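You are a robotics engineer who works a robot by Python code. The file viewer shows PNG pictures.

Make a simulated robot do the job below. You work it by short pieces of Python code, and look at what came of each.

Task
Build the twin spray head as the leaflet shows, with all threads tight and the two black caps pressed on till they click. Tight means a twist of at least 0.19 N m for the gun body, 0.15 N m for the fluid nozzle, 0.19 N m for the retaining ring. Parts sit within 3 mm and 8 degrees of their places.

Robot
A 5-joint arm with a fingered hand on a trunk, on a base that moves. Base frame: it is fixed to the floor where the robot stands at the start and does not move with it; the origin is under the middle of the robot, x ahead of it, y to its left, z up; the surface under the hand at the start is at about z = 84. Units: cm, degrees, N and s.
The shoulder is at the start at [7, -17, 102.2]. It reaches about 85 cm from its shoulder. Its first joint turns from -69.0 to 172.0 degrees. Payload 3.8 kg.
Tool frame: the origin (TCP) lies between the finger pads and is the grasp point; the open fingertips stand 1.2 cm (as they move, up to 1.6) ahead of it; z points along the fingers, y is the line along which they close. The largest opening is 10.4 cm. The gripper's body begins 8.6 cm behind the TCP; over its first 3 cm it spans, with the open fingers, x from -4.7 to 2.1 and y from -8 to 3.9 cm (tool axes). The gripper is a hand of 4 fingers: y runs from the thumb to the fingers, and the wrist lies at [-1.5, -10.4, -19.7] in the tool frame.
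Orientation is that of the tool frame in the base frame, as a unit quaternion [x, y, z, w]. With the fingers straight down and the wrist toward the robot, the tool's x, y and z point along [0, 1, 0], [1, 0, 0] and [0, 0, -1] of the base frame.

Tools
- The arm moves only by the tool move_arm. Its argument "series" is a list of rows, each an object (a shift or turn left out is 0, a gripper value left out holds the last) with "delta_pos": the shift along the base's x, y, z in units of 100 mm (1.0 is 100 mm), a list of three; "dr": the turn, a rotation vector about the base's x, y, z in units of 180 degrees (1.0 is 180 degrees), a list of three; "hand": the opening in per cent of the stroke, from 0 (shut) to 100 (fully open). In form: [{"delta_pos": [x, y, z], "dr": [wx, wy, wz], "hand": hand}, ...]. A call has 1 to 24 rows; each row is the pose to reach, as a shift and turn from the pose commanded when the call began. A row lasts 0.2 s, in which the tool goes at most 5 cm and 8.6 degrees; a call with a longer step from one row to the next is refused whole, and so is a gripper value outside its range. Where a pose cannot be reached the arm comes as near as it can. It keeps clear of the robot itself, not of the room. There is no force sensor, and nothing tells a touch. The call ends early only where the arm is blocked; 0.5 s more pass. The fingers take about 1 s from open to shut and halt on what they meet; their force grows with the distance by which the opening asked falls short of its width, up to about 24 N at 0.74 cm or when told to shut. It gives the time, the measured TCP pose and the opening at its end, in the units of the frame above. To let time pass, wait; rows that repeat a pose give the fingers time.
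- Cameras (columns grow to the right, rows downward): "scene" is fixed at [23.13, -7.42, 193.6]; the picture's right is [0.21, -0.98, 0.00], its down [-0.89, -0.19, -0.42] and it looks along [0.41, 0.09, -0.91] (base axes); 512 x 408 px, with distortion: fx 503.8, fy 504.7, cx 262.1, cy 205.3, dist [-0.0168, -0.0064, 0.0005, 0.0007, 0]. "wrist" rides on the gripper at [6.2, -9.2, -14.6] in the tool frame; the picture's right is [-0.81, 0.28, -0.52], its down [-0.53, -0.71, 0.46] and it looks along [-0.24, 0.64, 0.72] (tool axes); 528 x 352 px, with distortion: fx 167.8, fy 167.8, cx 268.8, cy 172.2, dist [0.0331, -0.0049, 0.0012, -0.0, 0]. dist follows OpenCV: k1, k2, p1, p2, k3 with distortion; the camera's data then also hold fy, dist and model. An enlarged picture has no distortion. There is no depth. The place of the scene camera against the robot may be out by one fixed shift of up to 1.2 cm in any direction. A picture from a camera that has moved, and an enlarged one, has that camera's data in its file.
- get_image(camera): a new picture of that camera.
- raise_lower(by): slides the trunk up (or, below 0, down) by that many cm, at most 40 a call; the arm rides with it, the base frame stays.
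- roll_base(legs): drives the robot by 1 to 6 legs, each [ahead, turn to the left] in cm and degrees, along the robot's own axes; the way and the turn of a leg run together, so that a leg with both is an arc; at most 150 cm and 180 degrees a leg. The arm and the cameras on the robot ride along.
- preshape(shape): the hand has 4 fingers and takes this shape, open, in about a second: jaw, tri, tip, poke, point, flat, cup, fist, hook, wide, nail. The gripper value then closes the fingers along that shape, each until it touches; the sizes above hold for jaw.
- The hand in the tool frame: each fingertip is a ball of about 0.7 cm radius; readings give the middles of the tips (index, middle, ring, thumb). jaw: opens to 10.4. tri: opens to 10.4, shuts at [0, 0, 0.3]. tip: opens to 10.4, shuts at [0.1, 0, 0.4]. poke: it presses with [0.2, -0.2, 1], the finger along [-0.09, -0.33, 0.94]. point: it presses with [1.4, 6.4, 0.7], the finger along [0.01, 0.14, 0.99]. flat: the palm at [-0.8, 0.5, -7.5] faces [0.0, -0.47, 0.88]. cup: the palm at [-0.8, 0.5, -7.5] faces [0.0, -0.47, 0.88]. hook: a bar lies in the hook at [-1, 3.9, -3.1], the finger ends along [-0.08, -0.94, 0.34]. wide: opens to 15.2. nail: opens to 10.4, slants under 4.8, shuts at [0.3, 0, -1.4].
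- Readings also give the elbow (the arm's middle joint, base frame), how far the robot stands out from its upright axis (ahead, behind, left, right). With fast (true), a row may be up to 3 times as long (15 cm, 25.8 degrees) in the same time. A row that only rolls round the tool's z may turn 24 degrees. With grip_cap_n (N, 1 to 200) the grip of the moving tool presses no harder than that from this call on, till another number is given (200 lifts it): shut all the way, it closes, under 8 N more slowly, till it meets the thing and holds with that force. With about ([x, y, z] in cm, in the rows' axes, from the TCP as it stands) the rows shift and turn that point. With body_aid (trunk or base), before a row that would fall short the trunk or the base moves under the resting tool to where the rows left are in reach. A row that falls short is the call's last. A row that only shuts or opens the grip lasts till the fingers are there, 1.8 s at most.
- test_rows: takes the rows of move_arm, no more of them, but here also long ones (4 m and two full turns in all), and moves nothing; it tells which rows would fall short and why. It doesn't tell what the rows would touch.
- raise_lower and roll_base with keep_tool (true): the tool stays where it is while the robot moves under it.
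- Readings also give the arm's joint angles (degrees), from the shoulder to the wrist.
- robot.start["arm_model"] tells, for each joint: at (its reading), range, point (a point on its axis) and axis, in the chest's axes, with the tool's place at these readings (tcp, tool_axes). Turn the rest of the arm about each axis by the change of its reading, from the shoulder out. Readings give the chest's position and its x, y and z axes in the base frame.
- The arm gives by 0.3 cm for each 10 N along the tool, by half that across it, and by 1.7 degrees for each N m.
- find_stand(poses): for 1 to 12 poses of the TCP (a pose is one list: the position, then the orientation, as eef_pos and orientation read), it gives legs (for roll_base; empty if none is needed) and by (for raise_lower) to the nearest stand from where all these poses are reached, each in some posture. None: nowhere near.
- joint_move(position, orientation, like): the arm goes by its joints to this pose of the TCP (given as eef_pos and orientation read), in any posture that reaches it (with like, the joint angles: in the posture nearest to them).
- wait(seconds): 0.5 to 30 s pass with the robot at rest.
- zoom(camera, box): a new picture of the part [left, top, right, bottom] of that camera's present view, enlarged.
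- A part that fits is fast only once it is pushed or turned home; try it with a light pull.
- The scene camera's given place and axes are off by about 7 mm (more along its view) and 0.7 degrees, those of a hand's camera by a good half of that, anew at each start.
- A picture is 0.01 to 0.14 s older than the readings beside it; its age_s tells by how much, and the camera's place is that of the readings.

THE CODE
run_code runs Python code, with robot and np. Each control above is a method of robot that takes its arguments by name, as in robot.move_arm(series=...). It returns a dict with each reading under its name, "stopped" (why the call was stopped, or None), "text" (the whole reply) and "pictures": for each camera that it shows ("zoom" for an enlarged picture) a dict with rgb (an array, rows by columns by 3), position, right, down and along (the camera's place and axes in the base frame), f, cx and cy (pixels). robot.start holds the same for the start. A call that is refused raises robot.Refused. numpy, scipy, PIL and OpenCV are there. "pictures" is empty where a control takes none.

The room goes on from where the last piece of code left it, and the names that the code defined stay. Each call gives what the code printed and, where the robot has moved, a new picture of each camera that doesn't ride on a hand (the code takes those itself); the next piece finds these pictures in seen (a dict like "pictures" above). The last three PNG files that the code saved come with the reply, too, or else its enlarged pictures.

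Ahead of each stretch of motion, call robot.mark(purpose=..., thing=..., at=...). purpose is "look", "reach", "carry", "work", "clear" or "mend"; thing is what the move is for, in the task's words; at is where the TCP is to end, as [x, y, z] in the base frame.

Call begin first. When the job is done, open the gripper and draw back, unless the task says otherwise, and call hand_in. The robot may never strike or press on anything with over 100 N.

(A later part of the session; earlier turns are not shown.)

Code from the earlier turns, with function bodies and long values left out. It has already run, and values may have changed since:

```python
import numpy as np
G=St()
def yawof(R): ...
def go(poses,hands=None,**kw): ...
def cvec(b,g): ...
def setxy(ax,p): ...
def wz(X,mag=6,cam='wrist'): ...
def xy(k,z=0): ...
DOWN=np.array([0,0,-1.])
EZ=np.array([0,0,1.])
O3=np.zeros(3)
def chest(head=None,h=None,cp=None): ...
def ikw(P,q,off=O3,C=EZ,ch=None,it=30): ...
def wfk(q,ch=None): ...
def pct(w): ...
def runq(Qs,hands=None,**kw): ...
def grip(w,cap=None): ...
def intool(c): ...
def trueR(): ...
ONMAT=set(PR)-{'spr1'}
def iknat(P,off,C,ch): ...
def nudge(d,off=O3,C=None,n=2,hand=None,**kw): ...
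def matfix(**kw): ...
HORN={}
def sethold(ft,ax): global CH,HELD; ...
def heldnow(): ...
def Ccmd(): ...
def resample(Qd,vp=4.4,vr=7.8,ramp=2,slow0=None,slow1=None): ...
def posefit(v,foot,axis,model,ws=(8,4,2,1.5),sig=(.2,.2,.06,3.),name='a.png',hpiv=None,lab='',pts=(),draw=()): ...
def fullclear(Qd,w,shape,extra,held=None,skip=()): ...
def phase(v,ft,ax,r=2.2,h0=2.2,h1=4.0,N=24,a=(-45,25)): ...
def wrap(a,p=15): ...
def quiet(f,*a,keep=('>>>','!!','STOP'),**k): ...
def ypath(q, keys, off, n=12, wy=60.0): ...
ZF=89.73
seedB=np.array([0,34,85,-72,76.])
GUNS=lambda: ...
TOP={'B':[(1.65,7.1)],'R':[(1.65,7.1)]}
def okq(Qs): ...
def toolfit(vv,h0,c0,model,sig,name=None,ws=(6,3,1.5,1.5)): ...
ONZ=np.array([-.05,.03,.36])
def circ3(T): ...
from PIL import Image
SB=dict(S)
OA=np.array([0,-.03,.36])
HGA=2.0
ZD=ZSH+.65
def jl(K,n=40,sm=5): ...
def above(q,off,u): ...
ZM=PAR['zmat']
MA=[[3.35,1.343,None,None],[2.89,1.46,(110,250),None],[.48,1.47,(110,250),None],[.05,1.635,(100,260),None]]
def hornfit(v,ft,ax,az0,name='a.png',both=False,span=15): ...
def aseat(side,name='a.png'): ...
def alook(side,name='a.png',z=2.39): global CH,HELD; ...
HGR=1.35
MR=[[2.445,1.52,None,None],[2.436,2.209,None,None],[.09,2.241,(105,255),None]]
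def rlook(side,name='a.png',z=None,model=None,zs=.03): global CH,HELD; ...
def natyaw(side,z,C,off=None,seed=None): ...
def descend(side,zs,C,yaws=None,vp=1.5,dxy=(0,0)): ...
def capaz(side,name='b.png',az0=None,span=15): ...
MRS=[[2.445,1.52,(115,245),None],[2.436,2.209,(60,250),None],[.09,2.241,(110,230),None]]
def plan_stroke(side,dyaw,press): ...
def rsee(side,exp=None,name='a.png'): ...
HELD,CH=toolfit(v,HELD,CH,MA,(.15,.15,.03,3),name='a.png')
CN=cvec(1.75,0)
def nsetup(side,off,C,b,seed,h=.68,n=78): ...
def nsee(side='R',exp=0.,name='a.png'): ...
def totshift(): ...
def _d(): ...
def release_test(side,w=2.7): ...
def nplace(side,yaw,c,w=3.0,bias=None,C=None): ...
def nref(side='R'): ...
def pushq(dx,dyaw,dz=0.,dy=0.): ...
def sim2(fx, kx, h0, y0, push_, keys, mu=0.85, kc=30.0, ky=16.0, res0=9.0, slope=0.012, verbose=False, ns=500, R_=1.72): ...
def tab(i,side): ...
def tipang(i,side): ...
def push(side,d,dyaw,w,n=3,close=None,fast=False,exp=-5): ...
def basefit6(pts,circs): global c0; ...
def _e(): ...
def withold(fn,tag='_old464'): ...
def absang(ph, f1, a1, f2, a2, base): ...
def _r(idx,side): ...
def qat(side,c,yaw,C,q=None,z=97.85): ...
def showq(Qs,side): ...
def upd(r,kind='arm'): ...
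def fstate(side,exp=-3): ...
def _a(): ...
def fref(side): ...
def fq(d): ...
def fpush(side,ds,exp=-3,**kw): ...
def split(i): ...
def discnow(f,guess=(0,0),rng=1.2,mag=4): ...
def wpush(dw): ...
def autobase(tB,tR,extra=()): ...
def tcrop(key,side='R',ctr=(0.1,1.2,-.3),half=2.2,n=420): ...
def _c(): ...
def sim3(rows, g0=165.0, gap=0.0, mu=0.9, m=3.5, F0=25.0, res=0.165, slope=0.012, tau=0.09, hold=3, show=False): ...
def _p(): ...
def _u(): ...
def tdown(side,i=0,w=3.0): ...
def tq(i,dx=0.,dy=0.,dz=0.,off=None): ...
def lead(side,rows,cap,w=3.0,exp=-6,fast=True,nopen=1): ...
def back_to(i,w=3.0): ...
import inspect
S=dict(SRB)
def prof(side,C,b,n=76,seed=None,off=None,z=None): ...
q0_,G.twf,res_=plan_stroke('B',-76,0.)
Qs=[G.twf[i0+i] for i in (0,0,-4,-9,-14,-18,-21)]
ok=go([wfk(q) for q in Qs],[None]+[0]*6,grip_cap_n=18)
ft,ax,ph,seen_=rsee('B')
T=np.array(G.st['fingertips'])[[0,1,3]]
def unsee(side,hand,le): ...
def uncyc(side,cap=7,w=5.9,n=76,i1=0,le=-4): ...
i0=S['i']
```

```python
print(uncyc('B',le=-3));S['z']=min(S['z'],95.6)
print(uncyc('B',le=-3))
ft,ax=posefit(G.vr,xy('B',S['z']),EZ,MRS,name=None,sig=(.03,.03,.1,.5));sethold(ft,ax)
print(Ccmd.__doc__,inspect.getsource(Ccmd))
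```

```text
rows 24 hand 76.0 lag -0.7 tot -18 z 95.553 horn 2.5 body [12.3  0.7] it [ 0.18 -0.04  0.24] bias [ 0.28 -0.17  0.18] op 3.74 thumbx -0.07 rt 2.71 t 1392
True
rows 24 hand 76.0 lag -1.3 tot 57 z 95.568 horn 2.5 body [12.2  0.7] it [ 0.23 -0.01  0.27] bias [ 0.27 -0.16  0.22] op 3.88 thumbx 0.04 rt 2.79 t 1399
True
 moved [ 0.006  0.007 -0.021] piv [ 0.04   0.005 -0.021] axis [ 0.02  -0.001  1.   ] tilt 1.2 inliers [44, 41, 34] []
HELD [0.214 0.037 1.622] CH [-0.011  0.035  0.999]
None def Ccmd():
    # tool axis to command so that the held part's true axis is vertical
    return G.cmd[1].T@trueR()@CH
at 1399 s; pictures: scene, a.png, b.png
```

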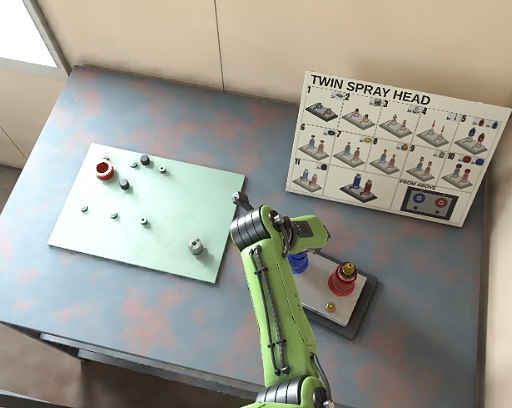

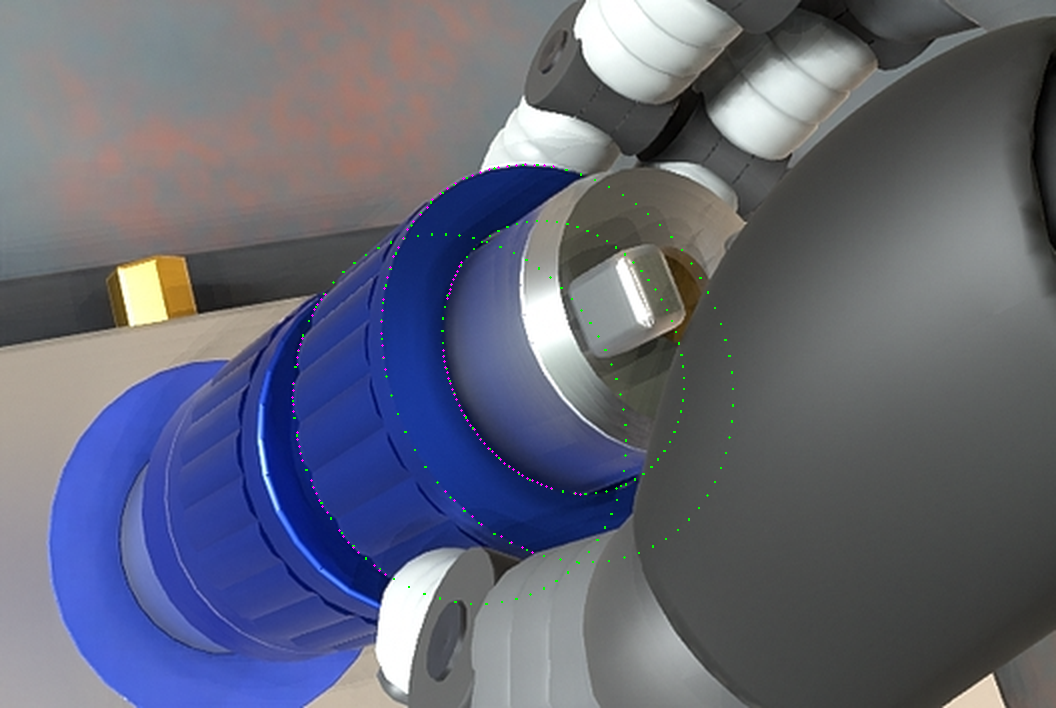

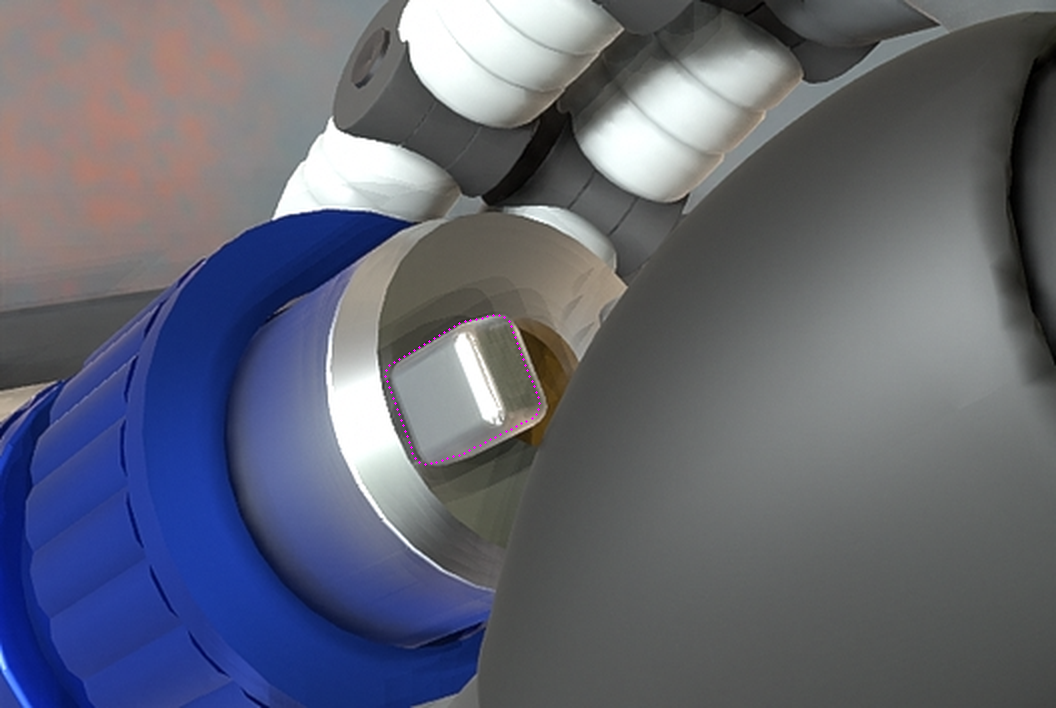

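```python
robot.mark(purpose='mend',thing='blue retaining ring (lift off and park on the mat)',at=[57.5,24.5,86.4])
C_=Ccmd();descend('B',[96.6],C_,vp=.8)
ft,ax=rlook('B');print(quiet(capaz,'B',az0=G.pax+180))
v=wz(xy('B',ZD+3.2),6);f0=xy('B',ZD-.08);print(posefit(v,f0,EZ,[MA[0],MA[1],[3.35,.494,None,None]],sig=(.05,.05,.3,.3),name='b.png',ws=(5,2.5,1.5)))
```

```text
yaws [-56.] end tilt 0.00
fix [('discB', 0.3)] no ['discR']
bias [ 0.309 -0.077  0.161] rot [-0.08  0.05 -0.66] q-qc [ 0.4   0.13 -0.29 -0.34  0.19] vc [ 0.1  -0.05  0.06]
HELD [0.296 0.046 1.618] [0.012 0.024 1.   ] foot [ 0.114  0.113 96.547] top off [0.087 0.063] [-0.012 -0.022  1.   ] yaw -56.7 3.81
74.84951958783117
 moved [-0.03   0.035  0.006] piv [-0.031  0.039  0.006] axis [-0.     0.001  1.   ] tilt 0.1 inliers [6, 2, 4] []
(array([60.689, -6.26 , 96.756]), array([-0.   ,  0.001,  1.   ]))
at 1401 s; pictures: scene, a.png, b.png
```

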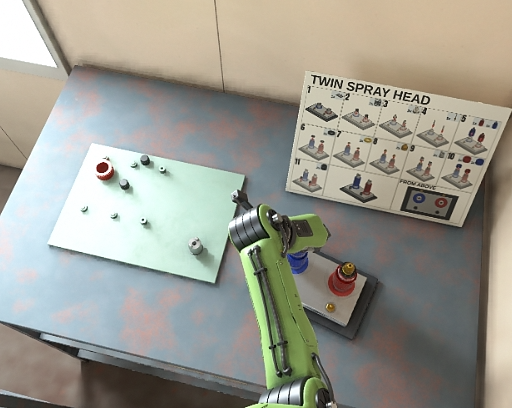

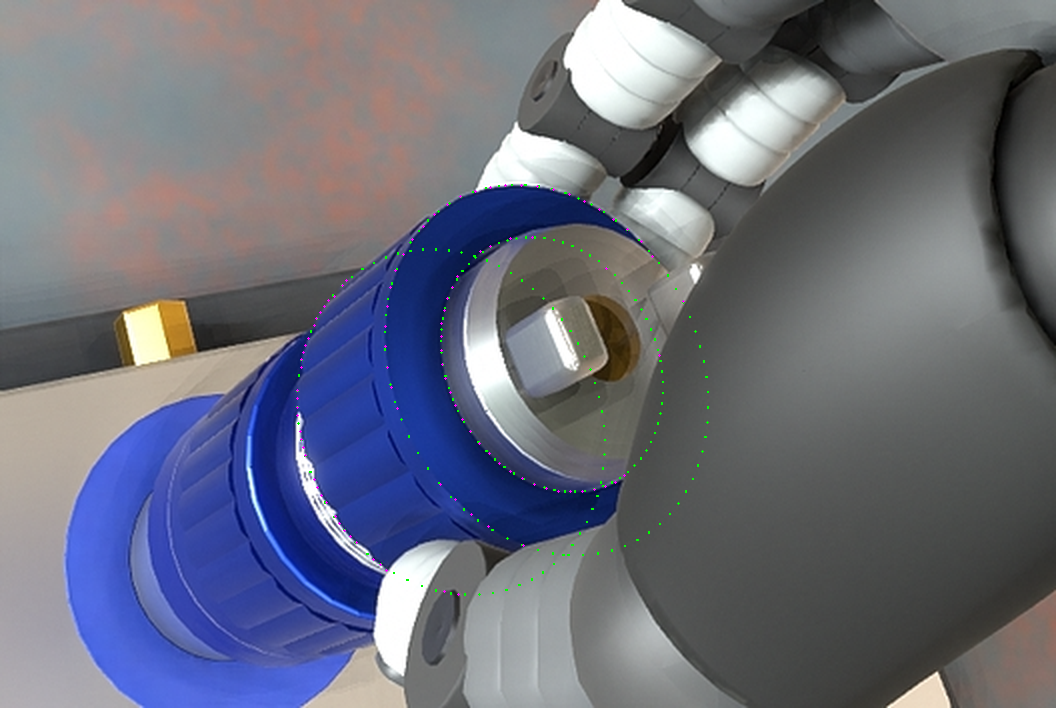

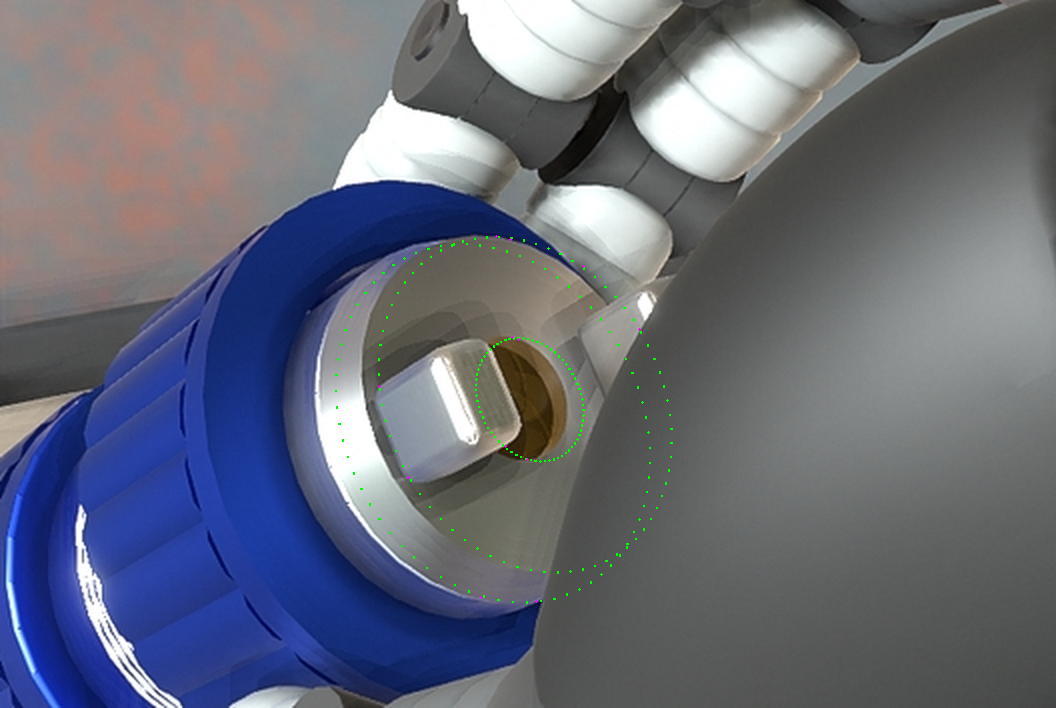

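```python
C_=Ccmd();zs=[98.3,100.5,102.7];ys=[natyaw('B',z,C_) for z in zs];print(ys)
Q1=ypath(G.qc,[(xy('B',z),y,C_) for z,y in zip(zs,ys)],HELD)
PKR=np.array([57.5,25.,ZM])
qp=iknat(PKR+[0,0,1.0]-G.bias,HELD,C_,chest());print(qp,yawof(wfk(qp)[1]))
qa=ikw(PKR+[0,0,6.0]-G.bias,qp,HELD,C_)[0]
qv=ikw(np.array([60.,-1.,103.])-G.bias,Q1[-1],HELD,C_)[0];qv2=ikw(np.array([58.5,14.,98.])-G.bias,qa,HELD,C_)[0]
print(qv,qv2,qa)
Q2=jl([Q1[-12],Q1[-1],qv,qv2,qa,qp],sm=3)
Qd=np.r_[Q1[:-12],Q2]
for q in Qd[::12]:
    p,R=wfk(q);print((p+R@HELD+G.bias).round(1),round(yawof(R)),round(np.degrees(np.linalg.norm(np.cross(R@C_,DOWN))),1),q.round())
TOP['B']=TOP['B'][:-1] if TOP['B'][-1][0]>2.2 else TOP['B']
print(fullclear(Q2[20:],4.4,'tri',GUNS(),held=[(1.2,2.5)]))
print(fullclear([qp],5.9,'tri',[]))
```

```text
[np.float64(-56.8094078547224), np.float64(-64.43209760311412), np.float64(-72.54515570689308)]
[ 11.112   3.189  67.572 -43.226   4.301] 23.796141599224335
[  2.154  34.132 103.426 -95.2    73.404] [  2.655  16.87  100.506 -71.459  28.795] [  9.166   3.533  80.41  -54.148   4.921]
[60.8 -6.2 96.5] -56 1.4 [  2.  35.  88. -86.  85.]
[60.7 -6.3 98.3] -57 0.1 [  2.  35.  91. -90.  84.]
[ 60.7  -6.3 100.5] -64 0.0 [  5.  36.  92. -98.  89.]
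[ 60.7  -6.  102.5] -70 0.1 [   8.   36.   93. -105.   92.]
[ 60.5  -3.8 102.7] -59 0.6 [   5.   35.   98. -101.   84.]
[ 60.1  -1.5 102.9] -46 0.3 [  3.  34. 102. -96.  75.]
[ 59.8   0.8 102.1] -38 1.2 [  2.  32. 103. -92.  68.]
[ 59.5   3.1 101.1] -31 2.3 [  2.  29. 103. -89.  61.]
[ 59.3   5.4 100.2] -23 2.8 [  2.  27. 102. -85.  54.]
[59.   7.7 99.4] -16 2.8 [  2.  24. 102. -81.  48.]
[58.8 10.1 98.7] -9 2.2 [  3.  21. 101. -78.  40.]
[58.6 12.5 98.2] -1 1.0 [  3.  19. 101. -74.  33.]
[58.5 14.7 97.3] 4 0.2 [  3.  16.  99. -70.  27.]
[58.5 16.7 95.7] 9 0.5 [  5.  13.  95. -67.  22.]
[58.4 18.9 94.1] 13 0.6 [  6.  10.  91. -63.  17.]
[58.2 21.1 92.7] 17 0.5 [  7.   8.  87. -60.  12.]
[57.8 23.4 91.5] 21 0.3 [  8.   5.  83. -56.   8.]
[57.6 25.  89.9] 23 0.0 [  9.   4.  78. -52.   5.]
[57.6 25.  87.4] 24 0.0 [ 10.   3.  72. -47.   5.]
{'table': (0.09, 0.99), 'gunB': (0.18, 0.0), 'holder': (3.58, 0.99), 'air1': (3.76, 0.72)}
{'table': (1.84, 0.0), 'holder': (2.94, 0.0)}
at 1401 s; pictures: none, as the robot has not moved
```

```python
runq(resample(Q1[:27],vp=1.0,ramp=1));ft,ax=rlook('B')
```

```text
fix [('discB', 0.2)] no ['discR']
bias [ 0.359 -0.154  0.239] rot [-0.16 -0.24 -0.39] q-qc [ 0.22  0.34 -0.24 -0.02  0.2 ] vc [0.03 0.06 0.02]
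HELD [0.279 0.033 1.621] [0.012 0.019 1.   ] foot [  0.036  -0.078 100.943] top off [ 0.031 -0.085] [-0.003 -0.003  1.   ] yaw -66.2 3.8
at 1402 s; pictures: scene, a.png
```

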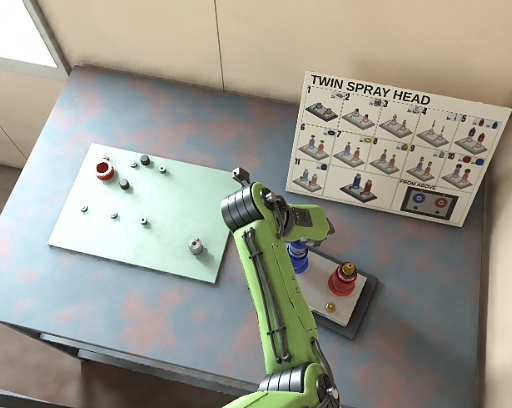

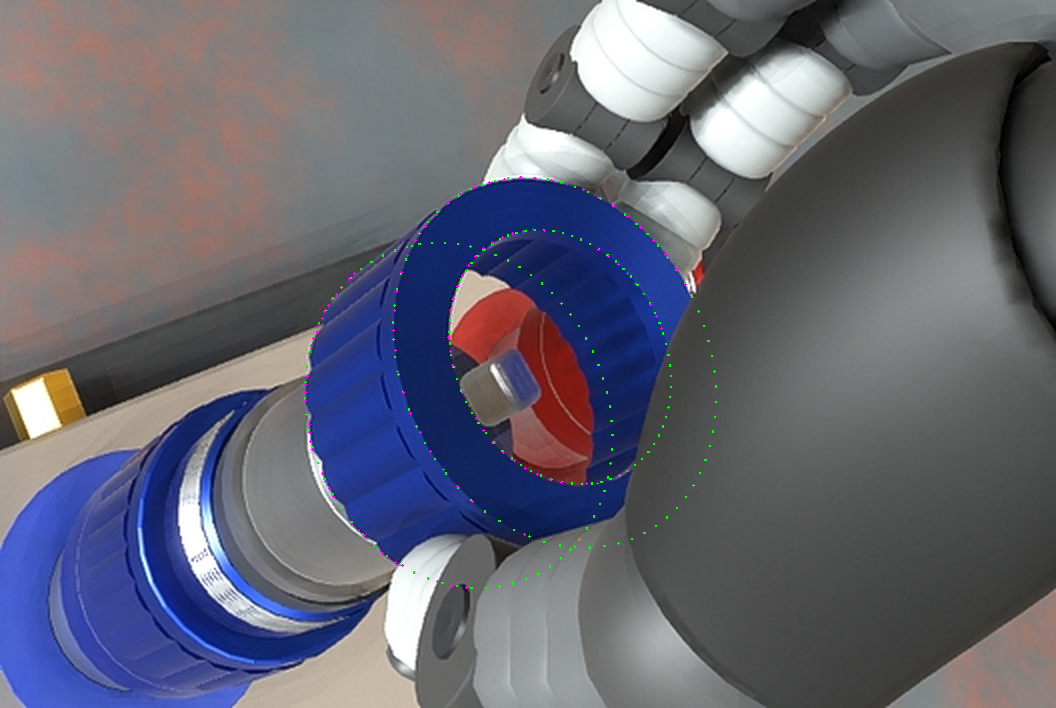

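```python
Qs=resample(Qd[26:],vp=4.0,slow0=(1.5,1.2),slow1=(1.5,1.5));print(len(Qs));print(okq(Qs[:24])['text'][:40])
runq(Qs);matfix();ft,ax=heldnow();print(ft,ax,G.st['opening'])
Image.fromarray(np.asarray(wz(ft,2.5)['rgb']).astype('uint8')).resize((1056,708),Image.LANCZOS).save('a.png')
```

```text
18
every row is in reach
fingertips at the 
fix [('ringRI', 0.2), ('cap1C', 0.5)] no []
bias [ 0.444 -0.055  0.313] rot [ 0.03  0.16 -0.68] q-qc [ 0.29  0.31  0.23 -0.77  0.6 ] vc [0.01 0.01 0.03]
[57.631 25.001 85.85 ] [0.009 0.001 1.   ] 3.81
at 1406 s; pictures: scene, a.png
```

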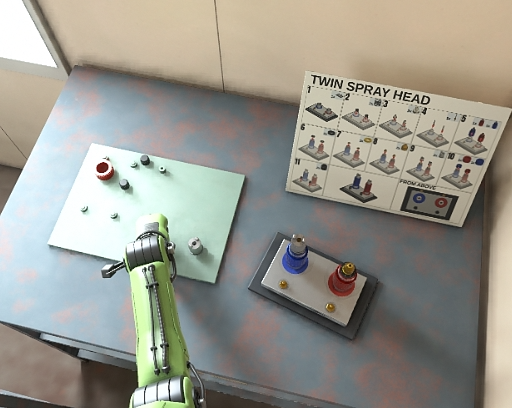

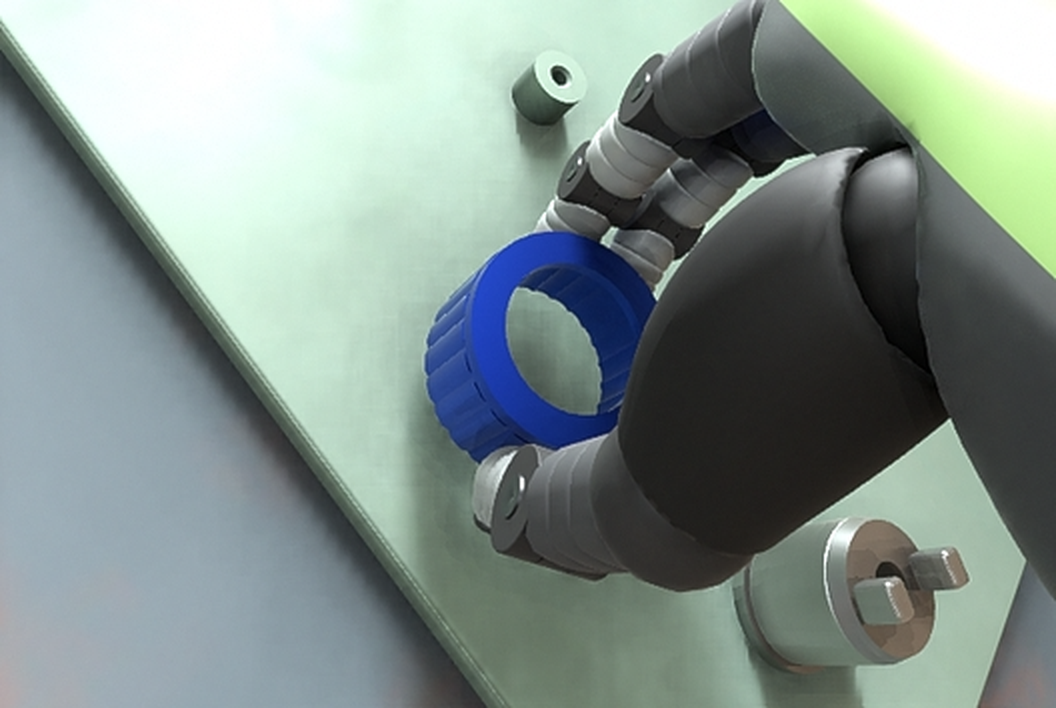

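```python
C_=Ccmd();nudge([0,0,ZM-ft[2]-.02],HELD,C_,n=3);PKRq=G.qc.copy()
grip(pct(5.9));matfix()
v=wz(heldnow()[0]+[0,0,1.3],4.5);ft,ax=posefit(v,np.r_[heldnow()[0][:2],ZM],EZ,MR,name='a.png',sig=(.2,.2,.1,.5));PKRp=ft.copy();print(ft,intool(ft+ax*HGR),G.bias)
if 'ringB' not in ONMAT: ONMAT.add('ringB')
setxy('ringB',ft)
PKA=np.array([67.,19.5,ZM])
for P in ([66.5,20],[67,19.5],[68,15],[68,22],[67,13.5]):
    q=iknat(np.r_[P,ZM+HGA]-G.bias,OA,EZ,chest());print(P,None if q is None else (round(yawof(wfk(q)[1])),q.round(),fullclear([q,above(q,OA,2),above(q,OA,4)],4.4,'tri',[])))
qg=ikw(xy('B',ZD+HGA)-np.array([.3,-.12,.27]),seedB,OA,EZ)[0];print(qg,yawof(wfk(qg)[1]))
```

```text
opening 6.06 [[0.9, 3.68, 0.37], [-0.9, 3.72, 0.34], [-2.47, -0.69, -5.64], [-0.01, -3.7, 0.31]]
fix [('ringRI', 0.2), ('cap1C', 0.4)] no []
bias [ 0.454 -0.012  0.303] rot [ 0.17 -0.06 -0.51] q-qc [ 0.12  0.21  0.3  -0.36  0.56] vc [-0.02  0.01  0.06]
 moved [-0.037  0.032  0.005] piv [-0.036  0.032  0.005] axis [ 0.001 -0.     1.   ] tilt 0.0 inliers [40, 41, 44] []
[57.61  25.079 84.707] [ 0.307 -0.008  0.236] [ 0.454 -0.012  0.303]
[66.5, 20] (13, array([ 24.,   9.,  46., -34.,  14.]), {'air1': (1.24, 0.0), 'table': (1.54, 0.0)})
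[67, 19.5] (12, array([ 25.,  10.,  44., -33.,  15.]), {'air1': (1.24, 0.0), 'table': (1.54, 0.0)})
[68, 15] (6, array([ 24.,  13.,  45., -34.,  21.]), {'air1': (1.44, 0.0), 'table': (1.54, 0.0)})
[68, 22] (14, array([ 30.,   8.,  35., -29.,  12.]), {'table': (1.54, 0.0), 'air1': (3.61, 0.0)})
[67, 13.5] (4, array([ 20.,  14.,  50., -36.,  23.]), {'table': (1.54, 0.0), 'air1': (1.62, 0.0)})
[ -1.171  36.19   91.946 -82.234  78.885] -47.40302994748792
at 1409 s; pictures: scene, a.png
```

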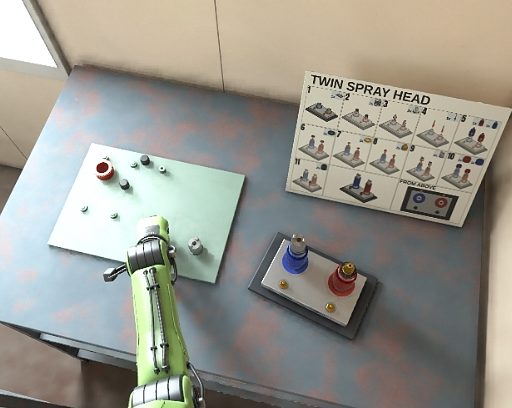

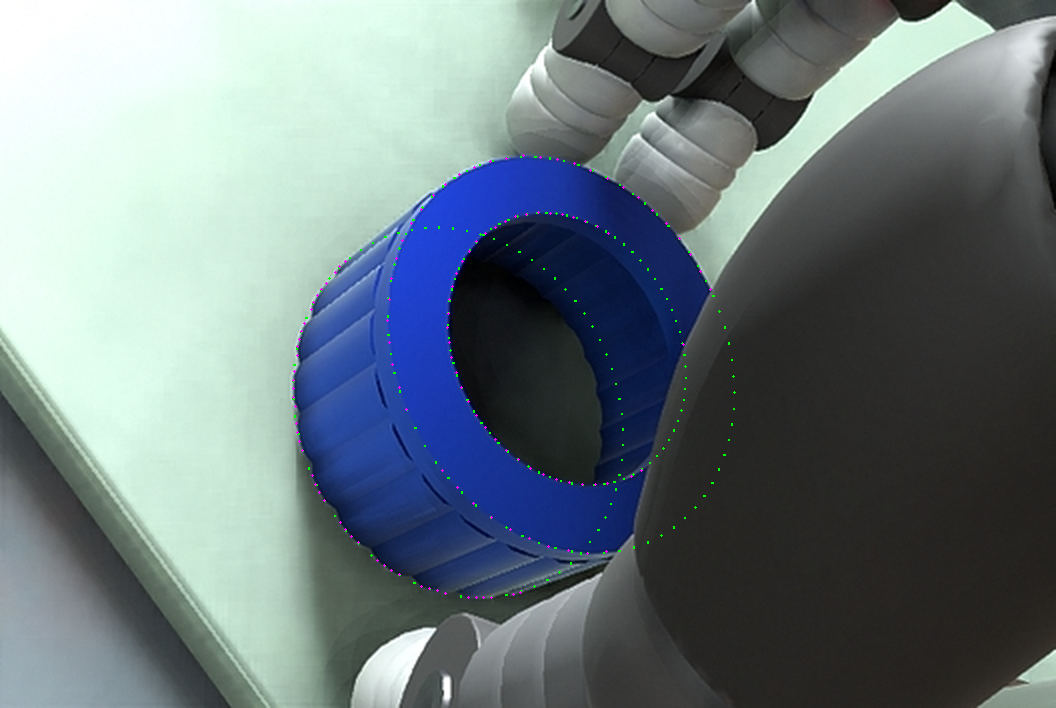

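```python
robot.mark(purpose='mend',thing='air cap (blue side; take off)',at=[float(x) for x in xy('B',99.2)])
qu=ikw(wfk(G.qc)[0]+[0,0,4.5],G.qc,O3,G.cmd[1].T@DOWN)[0]
qv2=ikw(np.array([58.5,14.,98.5]),qv2,O3,EZ)[0];qv=ikw(np.array([60.,-1.5,103.6]),qv,O3,EZ)[0]
qa=above(qg,OA,4.4);Qd=jl([G.qc,qu,qv2,qv,qa,above(qg,OA,2),qg],sm=3.5)
print(fullclear(Qd[:25],5.9,'tri',GUNS()),fullclear(Qd[25:],4.4,'tri',GUNS()))
Qs=resample(Qd,vp=4.2,slow0=(1.5,2),slow1=(2.5,1.8));print(len(Qs))
for q in Qs[-8:]: print((wfk(q)[0]+G.bias).round(1),round(yawof(wfk(q)[1])))
```

```text
{'ringB': (0.36, 0.0), 'table': (0.7, 0.0), 'holder': (2.51, 0.0)} {'gunB': (0.6, 0.99), 'ringB': (2.51, 0.0)}
15
[ 59.6   6.6 100.4] -16
[ 59.9   3.9 101.4] -24
[ 60.2   1.3 102.5] -31
[ 60.4  -1.3 103.7] -39
[ 60.8  -5.3 103.6] -46
[ 60.9  -6.2 101.6] -47
[60.9 -6.2 99.8] -47
[60.9 -6.2 99.2] -47
at 1409 s; pictures: none, as the robot has not moved
```

```python
Qs=resample(Qd,vp=4.0,slow0=(1.5,2),slow1=(4.5,1.7))
runq(Qs,[pct(5.9)]*3+[pct(4.4)]*(len(Qs)-3));ft,ax=aseat('B');print(intool(ft+ax*(HGA+.08)),G.st['opening'],yawof(trueR()))
```

```text
fix [('discB', 0.3)] no ['discR']
bias [ 0.36  -0.082  0.161] rot [-0.15  0.07 -0.33] q-qc [ 0.47  0.11 -0.45 -0.17  0.01] vc [-0.12  0.08 -0.08]
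 moved [ 0.064  0.026 -0.066] piv [ 0.067  0.054 -0.066] axis [0.001 0.016 1.   ] tilt 0.9 inliers [12, 50, 59, 40] []
foot [ 0.064  0.026 -0.066]
horn az -100.2  off line 4.5 score 7.88/5.76
[ 0.022 -0.039  0.317] 4.43 -47.73230209374557
at 1412 s; pictures: scene, a.png, b.png
```

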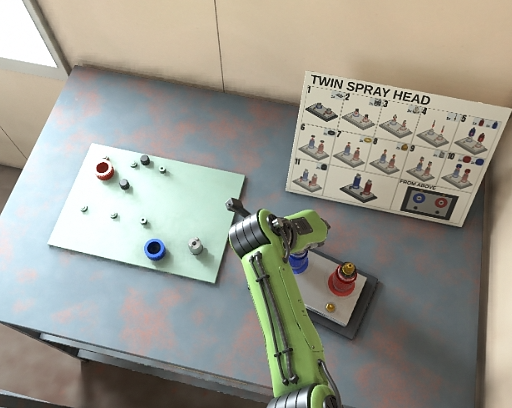

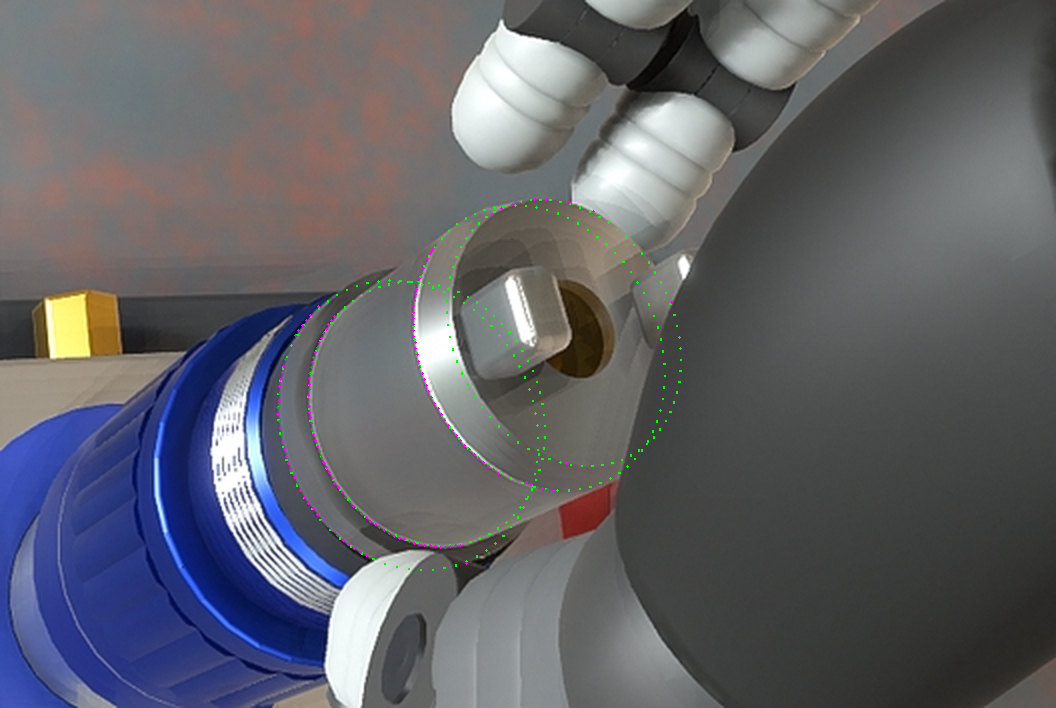

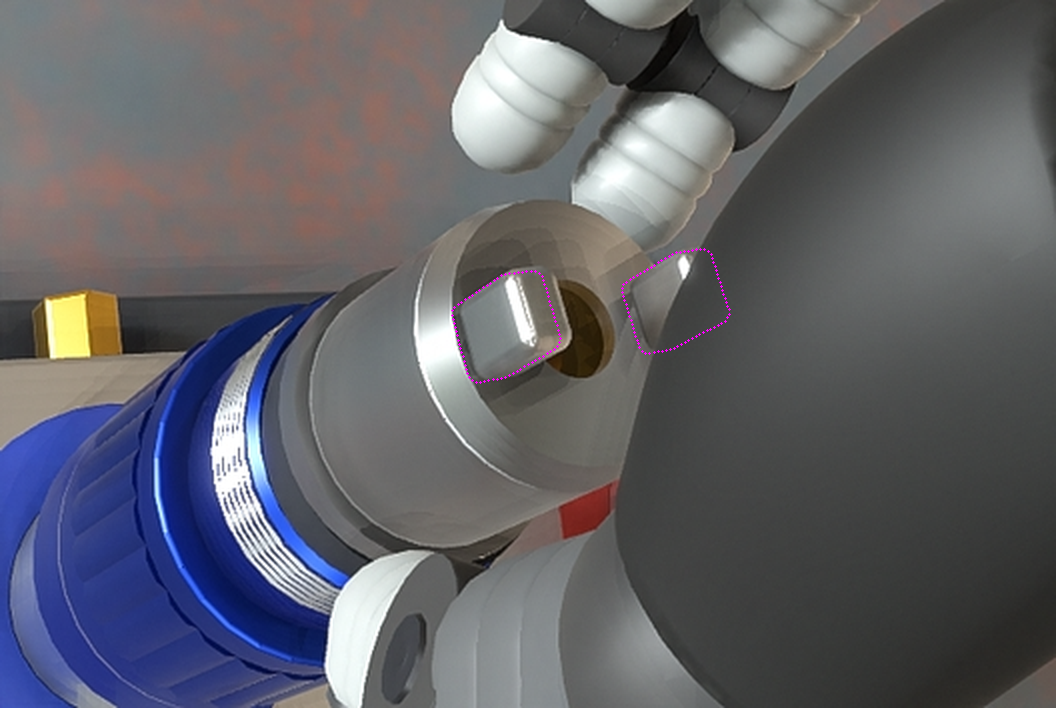

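```python
qgB=G.qc.copy();grip(0,7);ft,ax=alook('B',z=2.39);C_=Ccmd();y=yawof(G.cmd[1])
robot.mark(purpose='mend',thing='air cap (blue side; lift off and park on the mat)',at=[67.8,21.8,87.1])
P0=ft.copy();zs=[98.4,100.4];ys=[natyaw('B',z,C_) for z in zs];print(ys)
Q1=ypath(G.qc,[(np.r_[xy('B')[:2],z],y_,C_) for z,y_ in zip(zs,ys)],HELD);runq(resample(Q1,vp=1.2,ramp=1));ft,ax=alook('B',z=HELD[2])
```

```text
opening 2.32 [[0.76, 1.78, 0.35], [-0.9, 1.8, 0.37], [-2.5, -0.69, -5.73], [0.01, -2.14, 0.35]]
fix [('discB', 0.3)] no ['discR']
bias [ 0.302 -0.075  0.211] rot [-0.22 -0.11 -0.51] q-qc [ 0.37  0.11 -0.35 -0.17  0.11] vc [-0.03  0.03 -0.07]
HELD [0.336 0.037 2.388] [0.074 0.032 0.997] foot off [ 0.298  0.213 -0.087] [-0.078 -0.022  0.997] yaw -47.9 2.32
[np.float64(-56.619491105383034), np.float64(-64.24760663849821)]
fix [('discB', 0.2)] no ['discR']
bias [ 0.311 -0.1    0.216] rot [-0.16  0.07 -0.56] q-qc [ 0.58  0.17 -0.6  -0.25  0.01] vc [ 0.    0.07 -0.04]
HELD [ 0.127 -0.062  2.384] [0.019 0.003 1.   ] foot off [-0.223 -0.031  3.597] [ 0.063 -0.005  0.998] yaw -64.7 2.3
at 1415 s; pictures: scene, a.png
```

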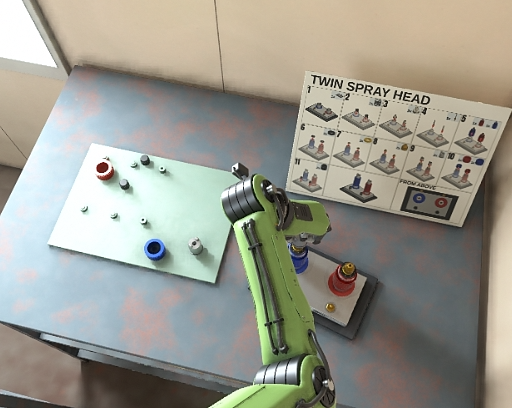

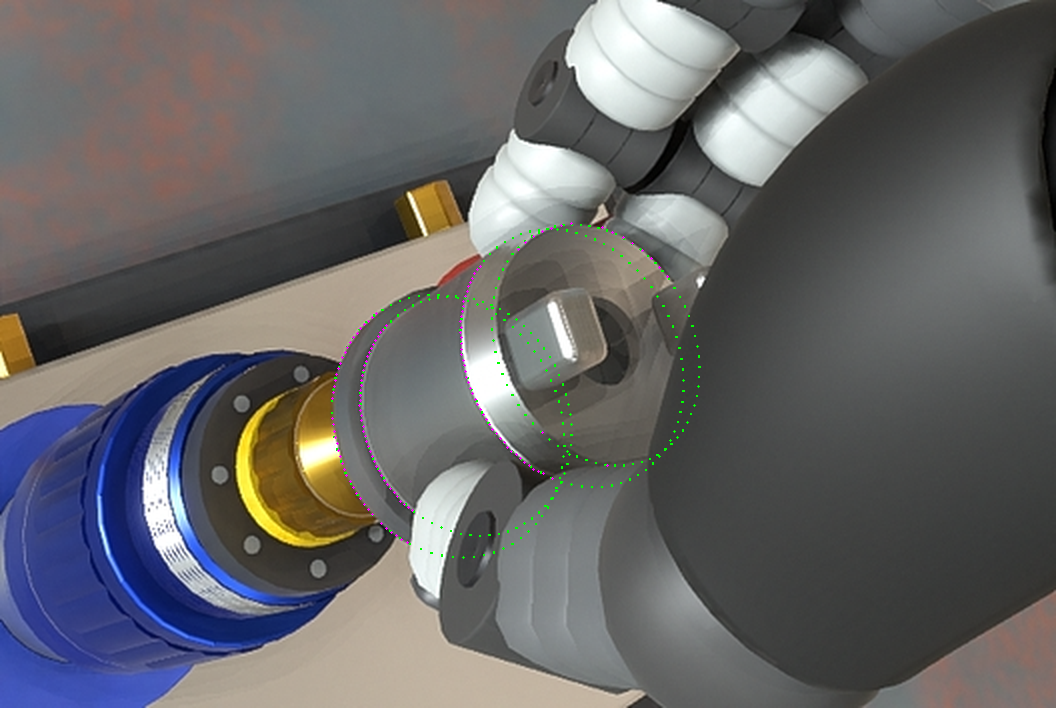

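```python
TOPB=list(TOP['B']);TOP['B']=TOP['B'][:4]
C_=Ccmd();PKA=np.array([67.8,21.8,ZM]);b_=np.array([.4,-.05,.3])
qp=iknat(PKA+[0,0,.8]-b_,HELD,C_,chest());qa=ikw(PKA+[0,0,5.]-b_,qp,HELD,C_)[0]
qv=ikw(np.array([61.5,-1.,100.9]),qv,HELD,C_)[0];qv2=ikw(np.array([65.,13.,95.]),qa,HELD,C_)[0]
Qd=jl([G.qc,qv,qv2,qa,qp],sm=4);print(qp,fullclear(Qd,2.4,'tri',GUNS(),held=[(.3,.6),(1.5,1.7),(3,1.5)]))
for q in Qd[::12]:
    p,R=wfk(q);print((p+R@HELD+G.bias).round(1),round(yawof(R)),round(np.degrees(np.linalg.norm(np.cross(R@C_,DOWN))),1),q.round())
Qs=resample(Qd,vp=4.0,slow1=(1.5,1.5));print(len(Qs),okq(Qs[:24])['text'][:30])
```

```text
[ 28.327   8.382  40.536 -32.987  10.713] {'gunB': (0.64, 0.01), 'table': (0.75, 0.99)}
[ 60.5  -6.3 100.4] -64 3.6 [   8.   35.   90. -101.   85.]
[ 61.2  -4.  100.6] -52 2.4 [  5.  35.  94. -95.  77.]
[ 61.7  -1.7 100.9] -40 0.7 [  3.  34.  98. -89.  69.]
[ 62.3   0.4 100.2] -32 0.9 [  4.  32.  97. -84.  62.]
[62.9  2.5 99. ] -26 1.7 [  6.  29.  94. -80.  56.]
[63.4  4.7 97.9] -20 2.0 [  7.  27.  92. -76.  50.]
[64.  7. 97.] -14 1.9 [  9.  24.  89. -72.  43.]
[64.5  9.3 96.2] -8 1.4 [ 10.  22.  87. -68.  37.]
[65.1 11.7 95.5] -2 0.6 [ 12.  19.  84. -65.  31.]
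[65.8 13.8 94.4] 2 0.1 [ 14.  17.  80. -61.  27.]
[66.6 15.7 92.9] 5 0.3 [ 16.  15.  73. -56.  23.]
[67.2 17.8 91.6] 8 0.3 [ 19.  13.  67. -52.  19.]
[67.5 20.  90.4] 12 0.2 [ 22.  11.  61. -48.  15.]
[67.8 21.6 89. ] 14 0.0 [ 25.   9.  54. -43.  12.]
[67.8 21.8 86.7] 15 0.0 [ 27.   9.  46. -37.  11.]
15 every row is in reach
fingerti
at 1415 s; pictures: scene
```

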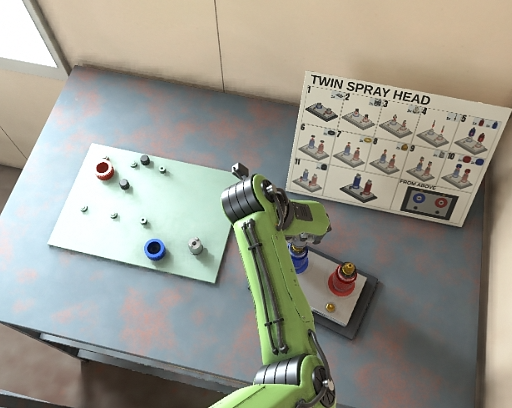

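```python
runq(Qs);matfix();ft,ax=heldnow();v=wz(ft+ax*2,4.5)
HELD,CH=toolfit(v,HELD,CH,MA,(.15,.15,.03,3),name='a.png');ft,ax=heldnow();print(HELD,CH,ft,ax,G.st['opening'])
```

```text
fix [('ringRI', 0.2), ('cap1C', 0.5)] no []
bias [ 0.3   -0.19   0.308] rot [ 0.17 -0.   -0.7 ] q-qc [-0.03  0.32  0.46 -0.51  0.69] vc [0.05 0.05 0.03]
[ 0.083 -0.021  2.41 ] [0.01  0.003 1.   ] [67.752 21.635 85.485] [-0.001  0.004  1.   ] 2.2
at 1419 s; pictures: scene, a.png
```

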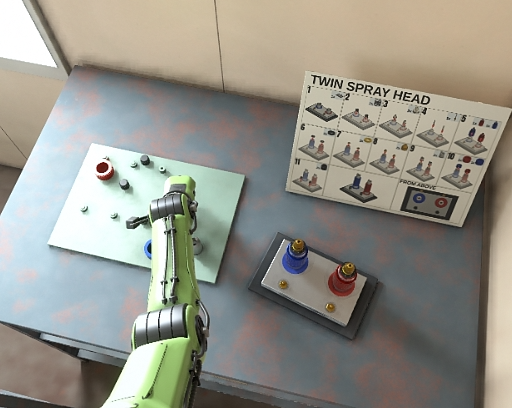

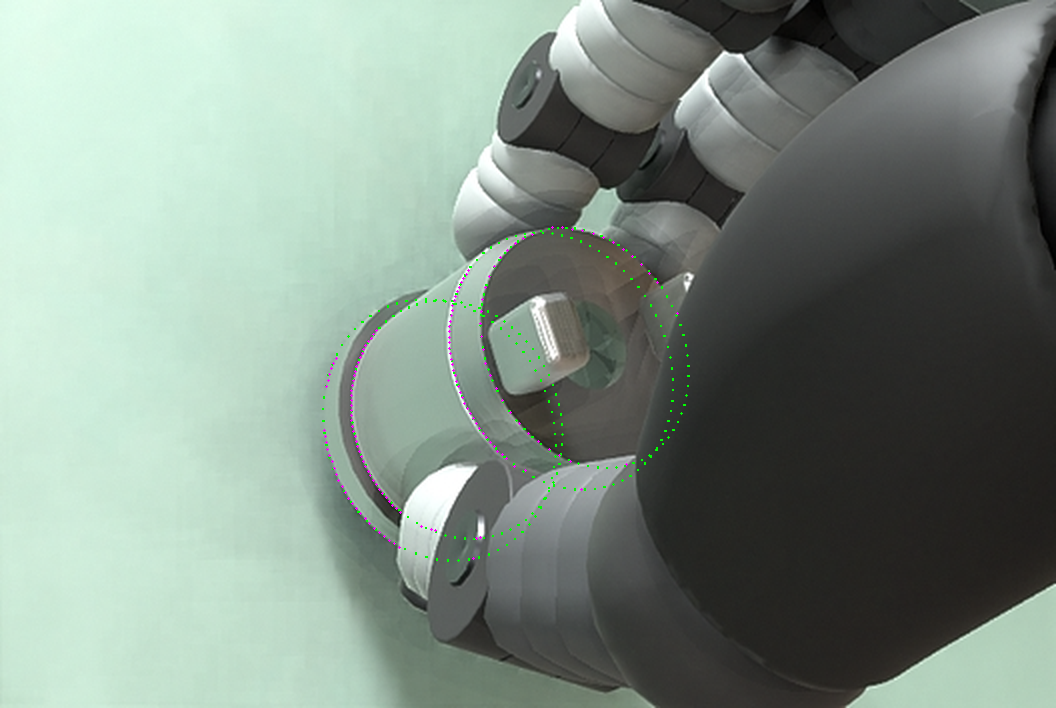

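```python
C_=Ccmd();nudge([0,0,ZM-.08-ft[2]-.02],HELD,C_,n=3);PKAq=G.qc.copy()
grip(pct(4.4));matfix()
f0=np.r_[heldnow()[0][:2],ZM-.08];v=wz(f0+[0,0,2],4.5);ft,ax=posefit(v,f0,EZ,MA,name='a.png',sig=(.2,.2,.1,.5));PKAp=ft.copy();print(ft,intool(ft+ax*(HGA+.08)),G.bias)
az=hornfit(v,ft,ax,yawof(trueR())-53,name='b.png',both=True);print(az,yawof(trueR()),az-yawof(trueR()))
ONMAT.add('air2');setxy('air2',ft);HORN['air2']=az;print(HORN,CN)
S=dict(SB);nsetup('B',ONZ,cvec(2.8,0),np.array([.28,-.1,.24]),seedB)
```

```text
opening 4.34 [[0.93, 2.88, 0.35], [-0.89, 2.88, 0.39], [-2.47, -0.69, -5.63], [0.02, -3.07, 0.34]]
fix [('ringRI', 0.2), ('cap1C', 0.6)] no []
bias [ 0.408 -0.236  0.307] rot [-0.04 -0.05 -0.59] q-qc [ 0.37  0.35 -0.27 -0.1   0.44] vc [ 0.1  -0.06 -0.01]
 moved [-0.013 -0.005  0.107] piv [-0.014 -0.005  0.107] axis [-0. -0.  1.] tilt 0.0 inliers [41, 40, 60, 31] []
[67.849 21.577 84.73 ] [ 0.05  -0.044  0.201] [ 0.408 -0.236  0.307]
horn az -36.0  off line 68.7 score 8.36/4.96
-35.96005643646253 14.539943626571285 -50.500000063033816
{'air1': np.float64(151.6775180165429), 'air2': np.float64(-35.96005643646253)} [0.    0.031 1.   ]
path 79 3.3 yaw0 -58.3 [  34.   28.   43. -110.  142.]
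at 1421 s; pictures: scene, a.png, b.png
```

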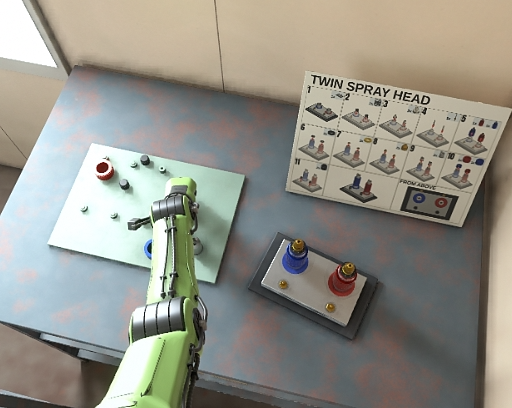

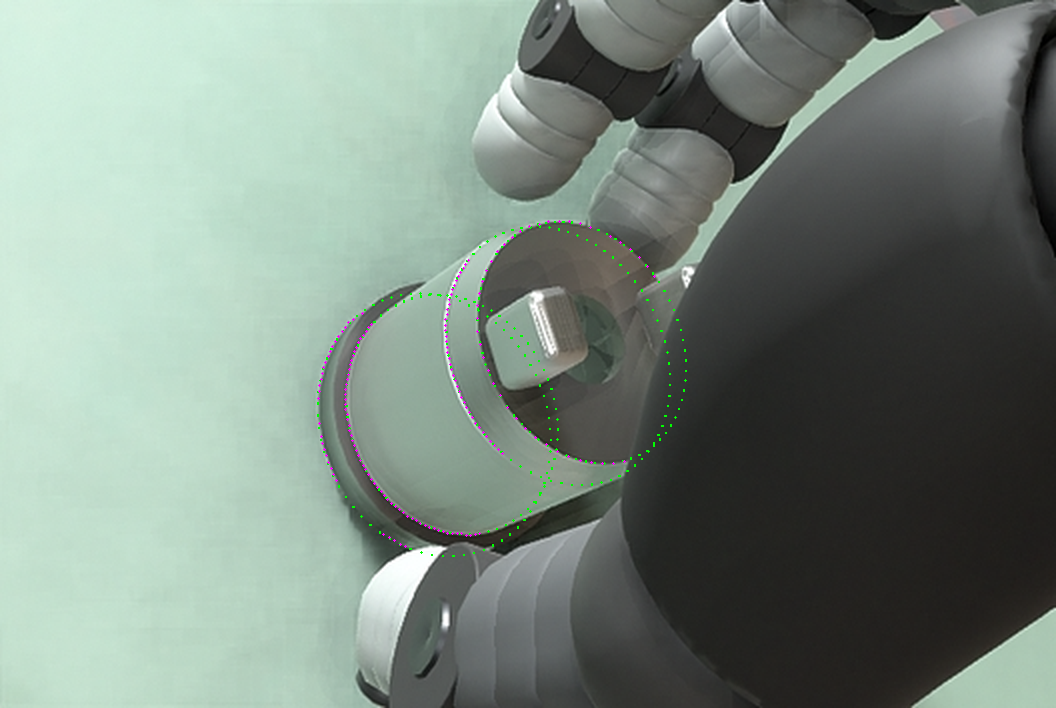

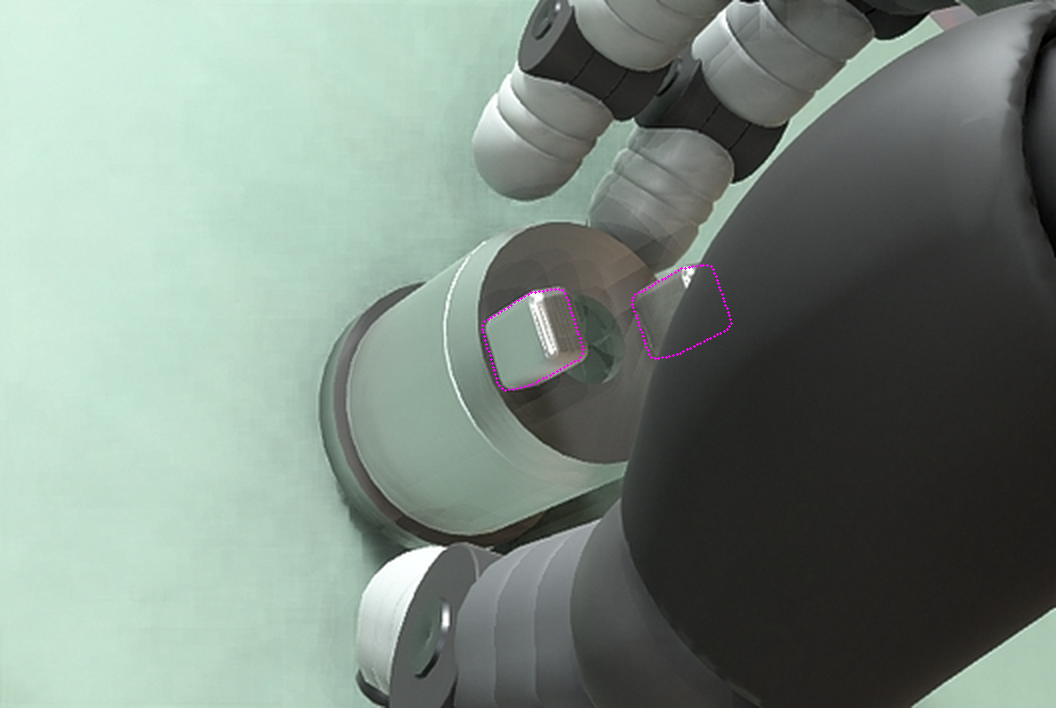

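```python
robot.mark(purpose='reach',thing='fluid nozzle (blue side)',at=[float(x) for x in xy('B',98.2)])
qu=ikw(wfk(G.qc)[0]+[0,0,4.6],G.qc,O3,G.cmd[1].T@DOWN)[0]
qv2=ikw(np.array([65.,13.,97.]),qv2,O3,EZ)[0];qv=ikw(np.array([61.3,-2.5,101.8]),qv,O3,EZ)[0]
qe=G.twf[2];qa=above(qe,ONZ,3.3);qb=above(qe,ONZ,1.6)
Qd=jl([G.qc,qu,qv2,qv,qa,qb],sm=3.5)
print(fullclear(Qd[:25],4.4,'tri',GUNS()),fullclear(Qd[25:],3.0,'tri',GUNS()))
Qs=resample(Qd,vp=4.0,slow0=(1.5,2),slow1=(2.5,1.7));print(len(Qs))
for q in Qs[-6:]: print((wfk(q)[0]+G.bias).round(1),round(yawof(wfk(q)[1])))
runq(Qs,[pct(4.4)]*4+[pct(3.0)]*(len(Qs)-4));nsee('B',0)
```

```text
{'air2': (0.53, 0.0), 'table': (1.45, 0.0), 'air1': (3.33, 0.0)} {'gunB': (0.68, 0.99), 'air2': (1.35, 0.0)}
14
[ 62.4  -0.1 100.8] -32
[ 61.8  -2.7 101.9] -40
[ 61.4  -4.2 101.8] -48
[ 61.1  -5.5 101.6] -56
[ 60.9  -6.4 100.4] -60
[60.9 -6.4 99.9] -60
d 1.2 tot -1463.7 q 1.0 f-tot 3.3(16) 5.5(6) z~-1433 c [-0.1  -0.17  1.94] rho [2.52 2.55 2.11] ang [ 69. 108. -88.] tips [ 0.8   2.19  0.37 -0.87  2.26  0.42 -0.04 -2.28  0.28] op 3.21 bias [ 0.45 -0.3   0.19] yaw -61.2 t 1424.6
at 1425 s; pictures: scene, a.png
```

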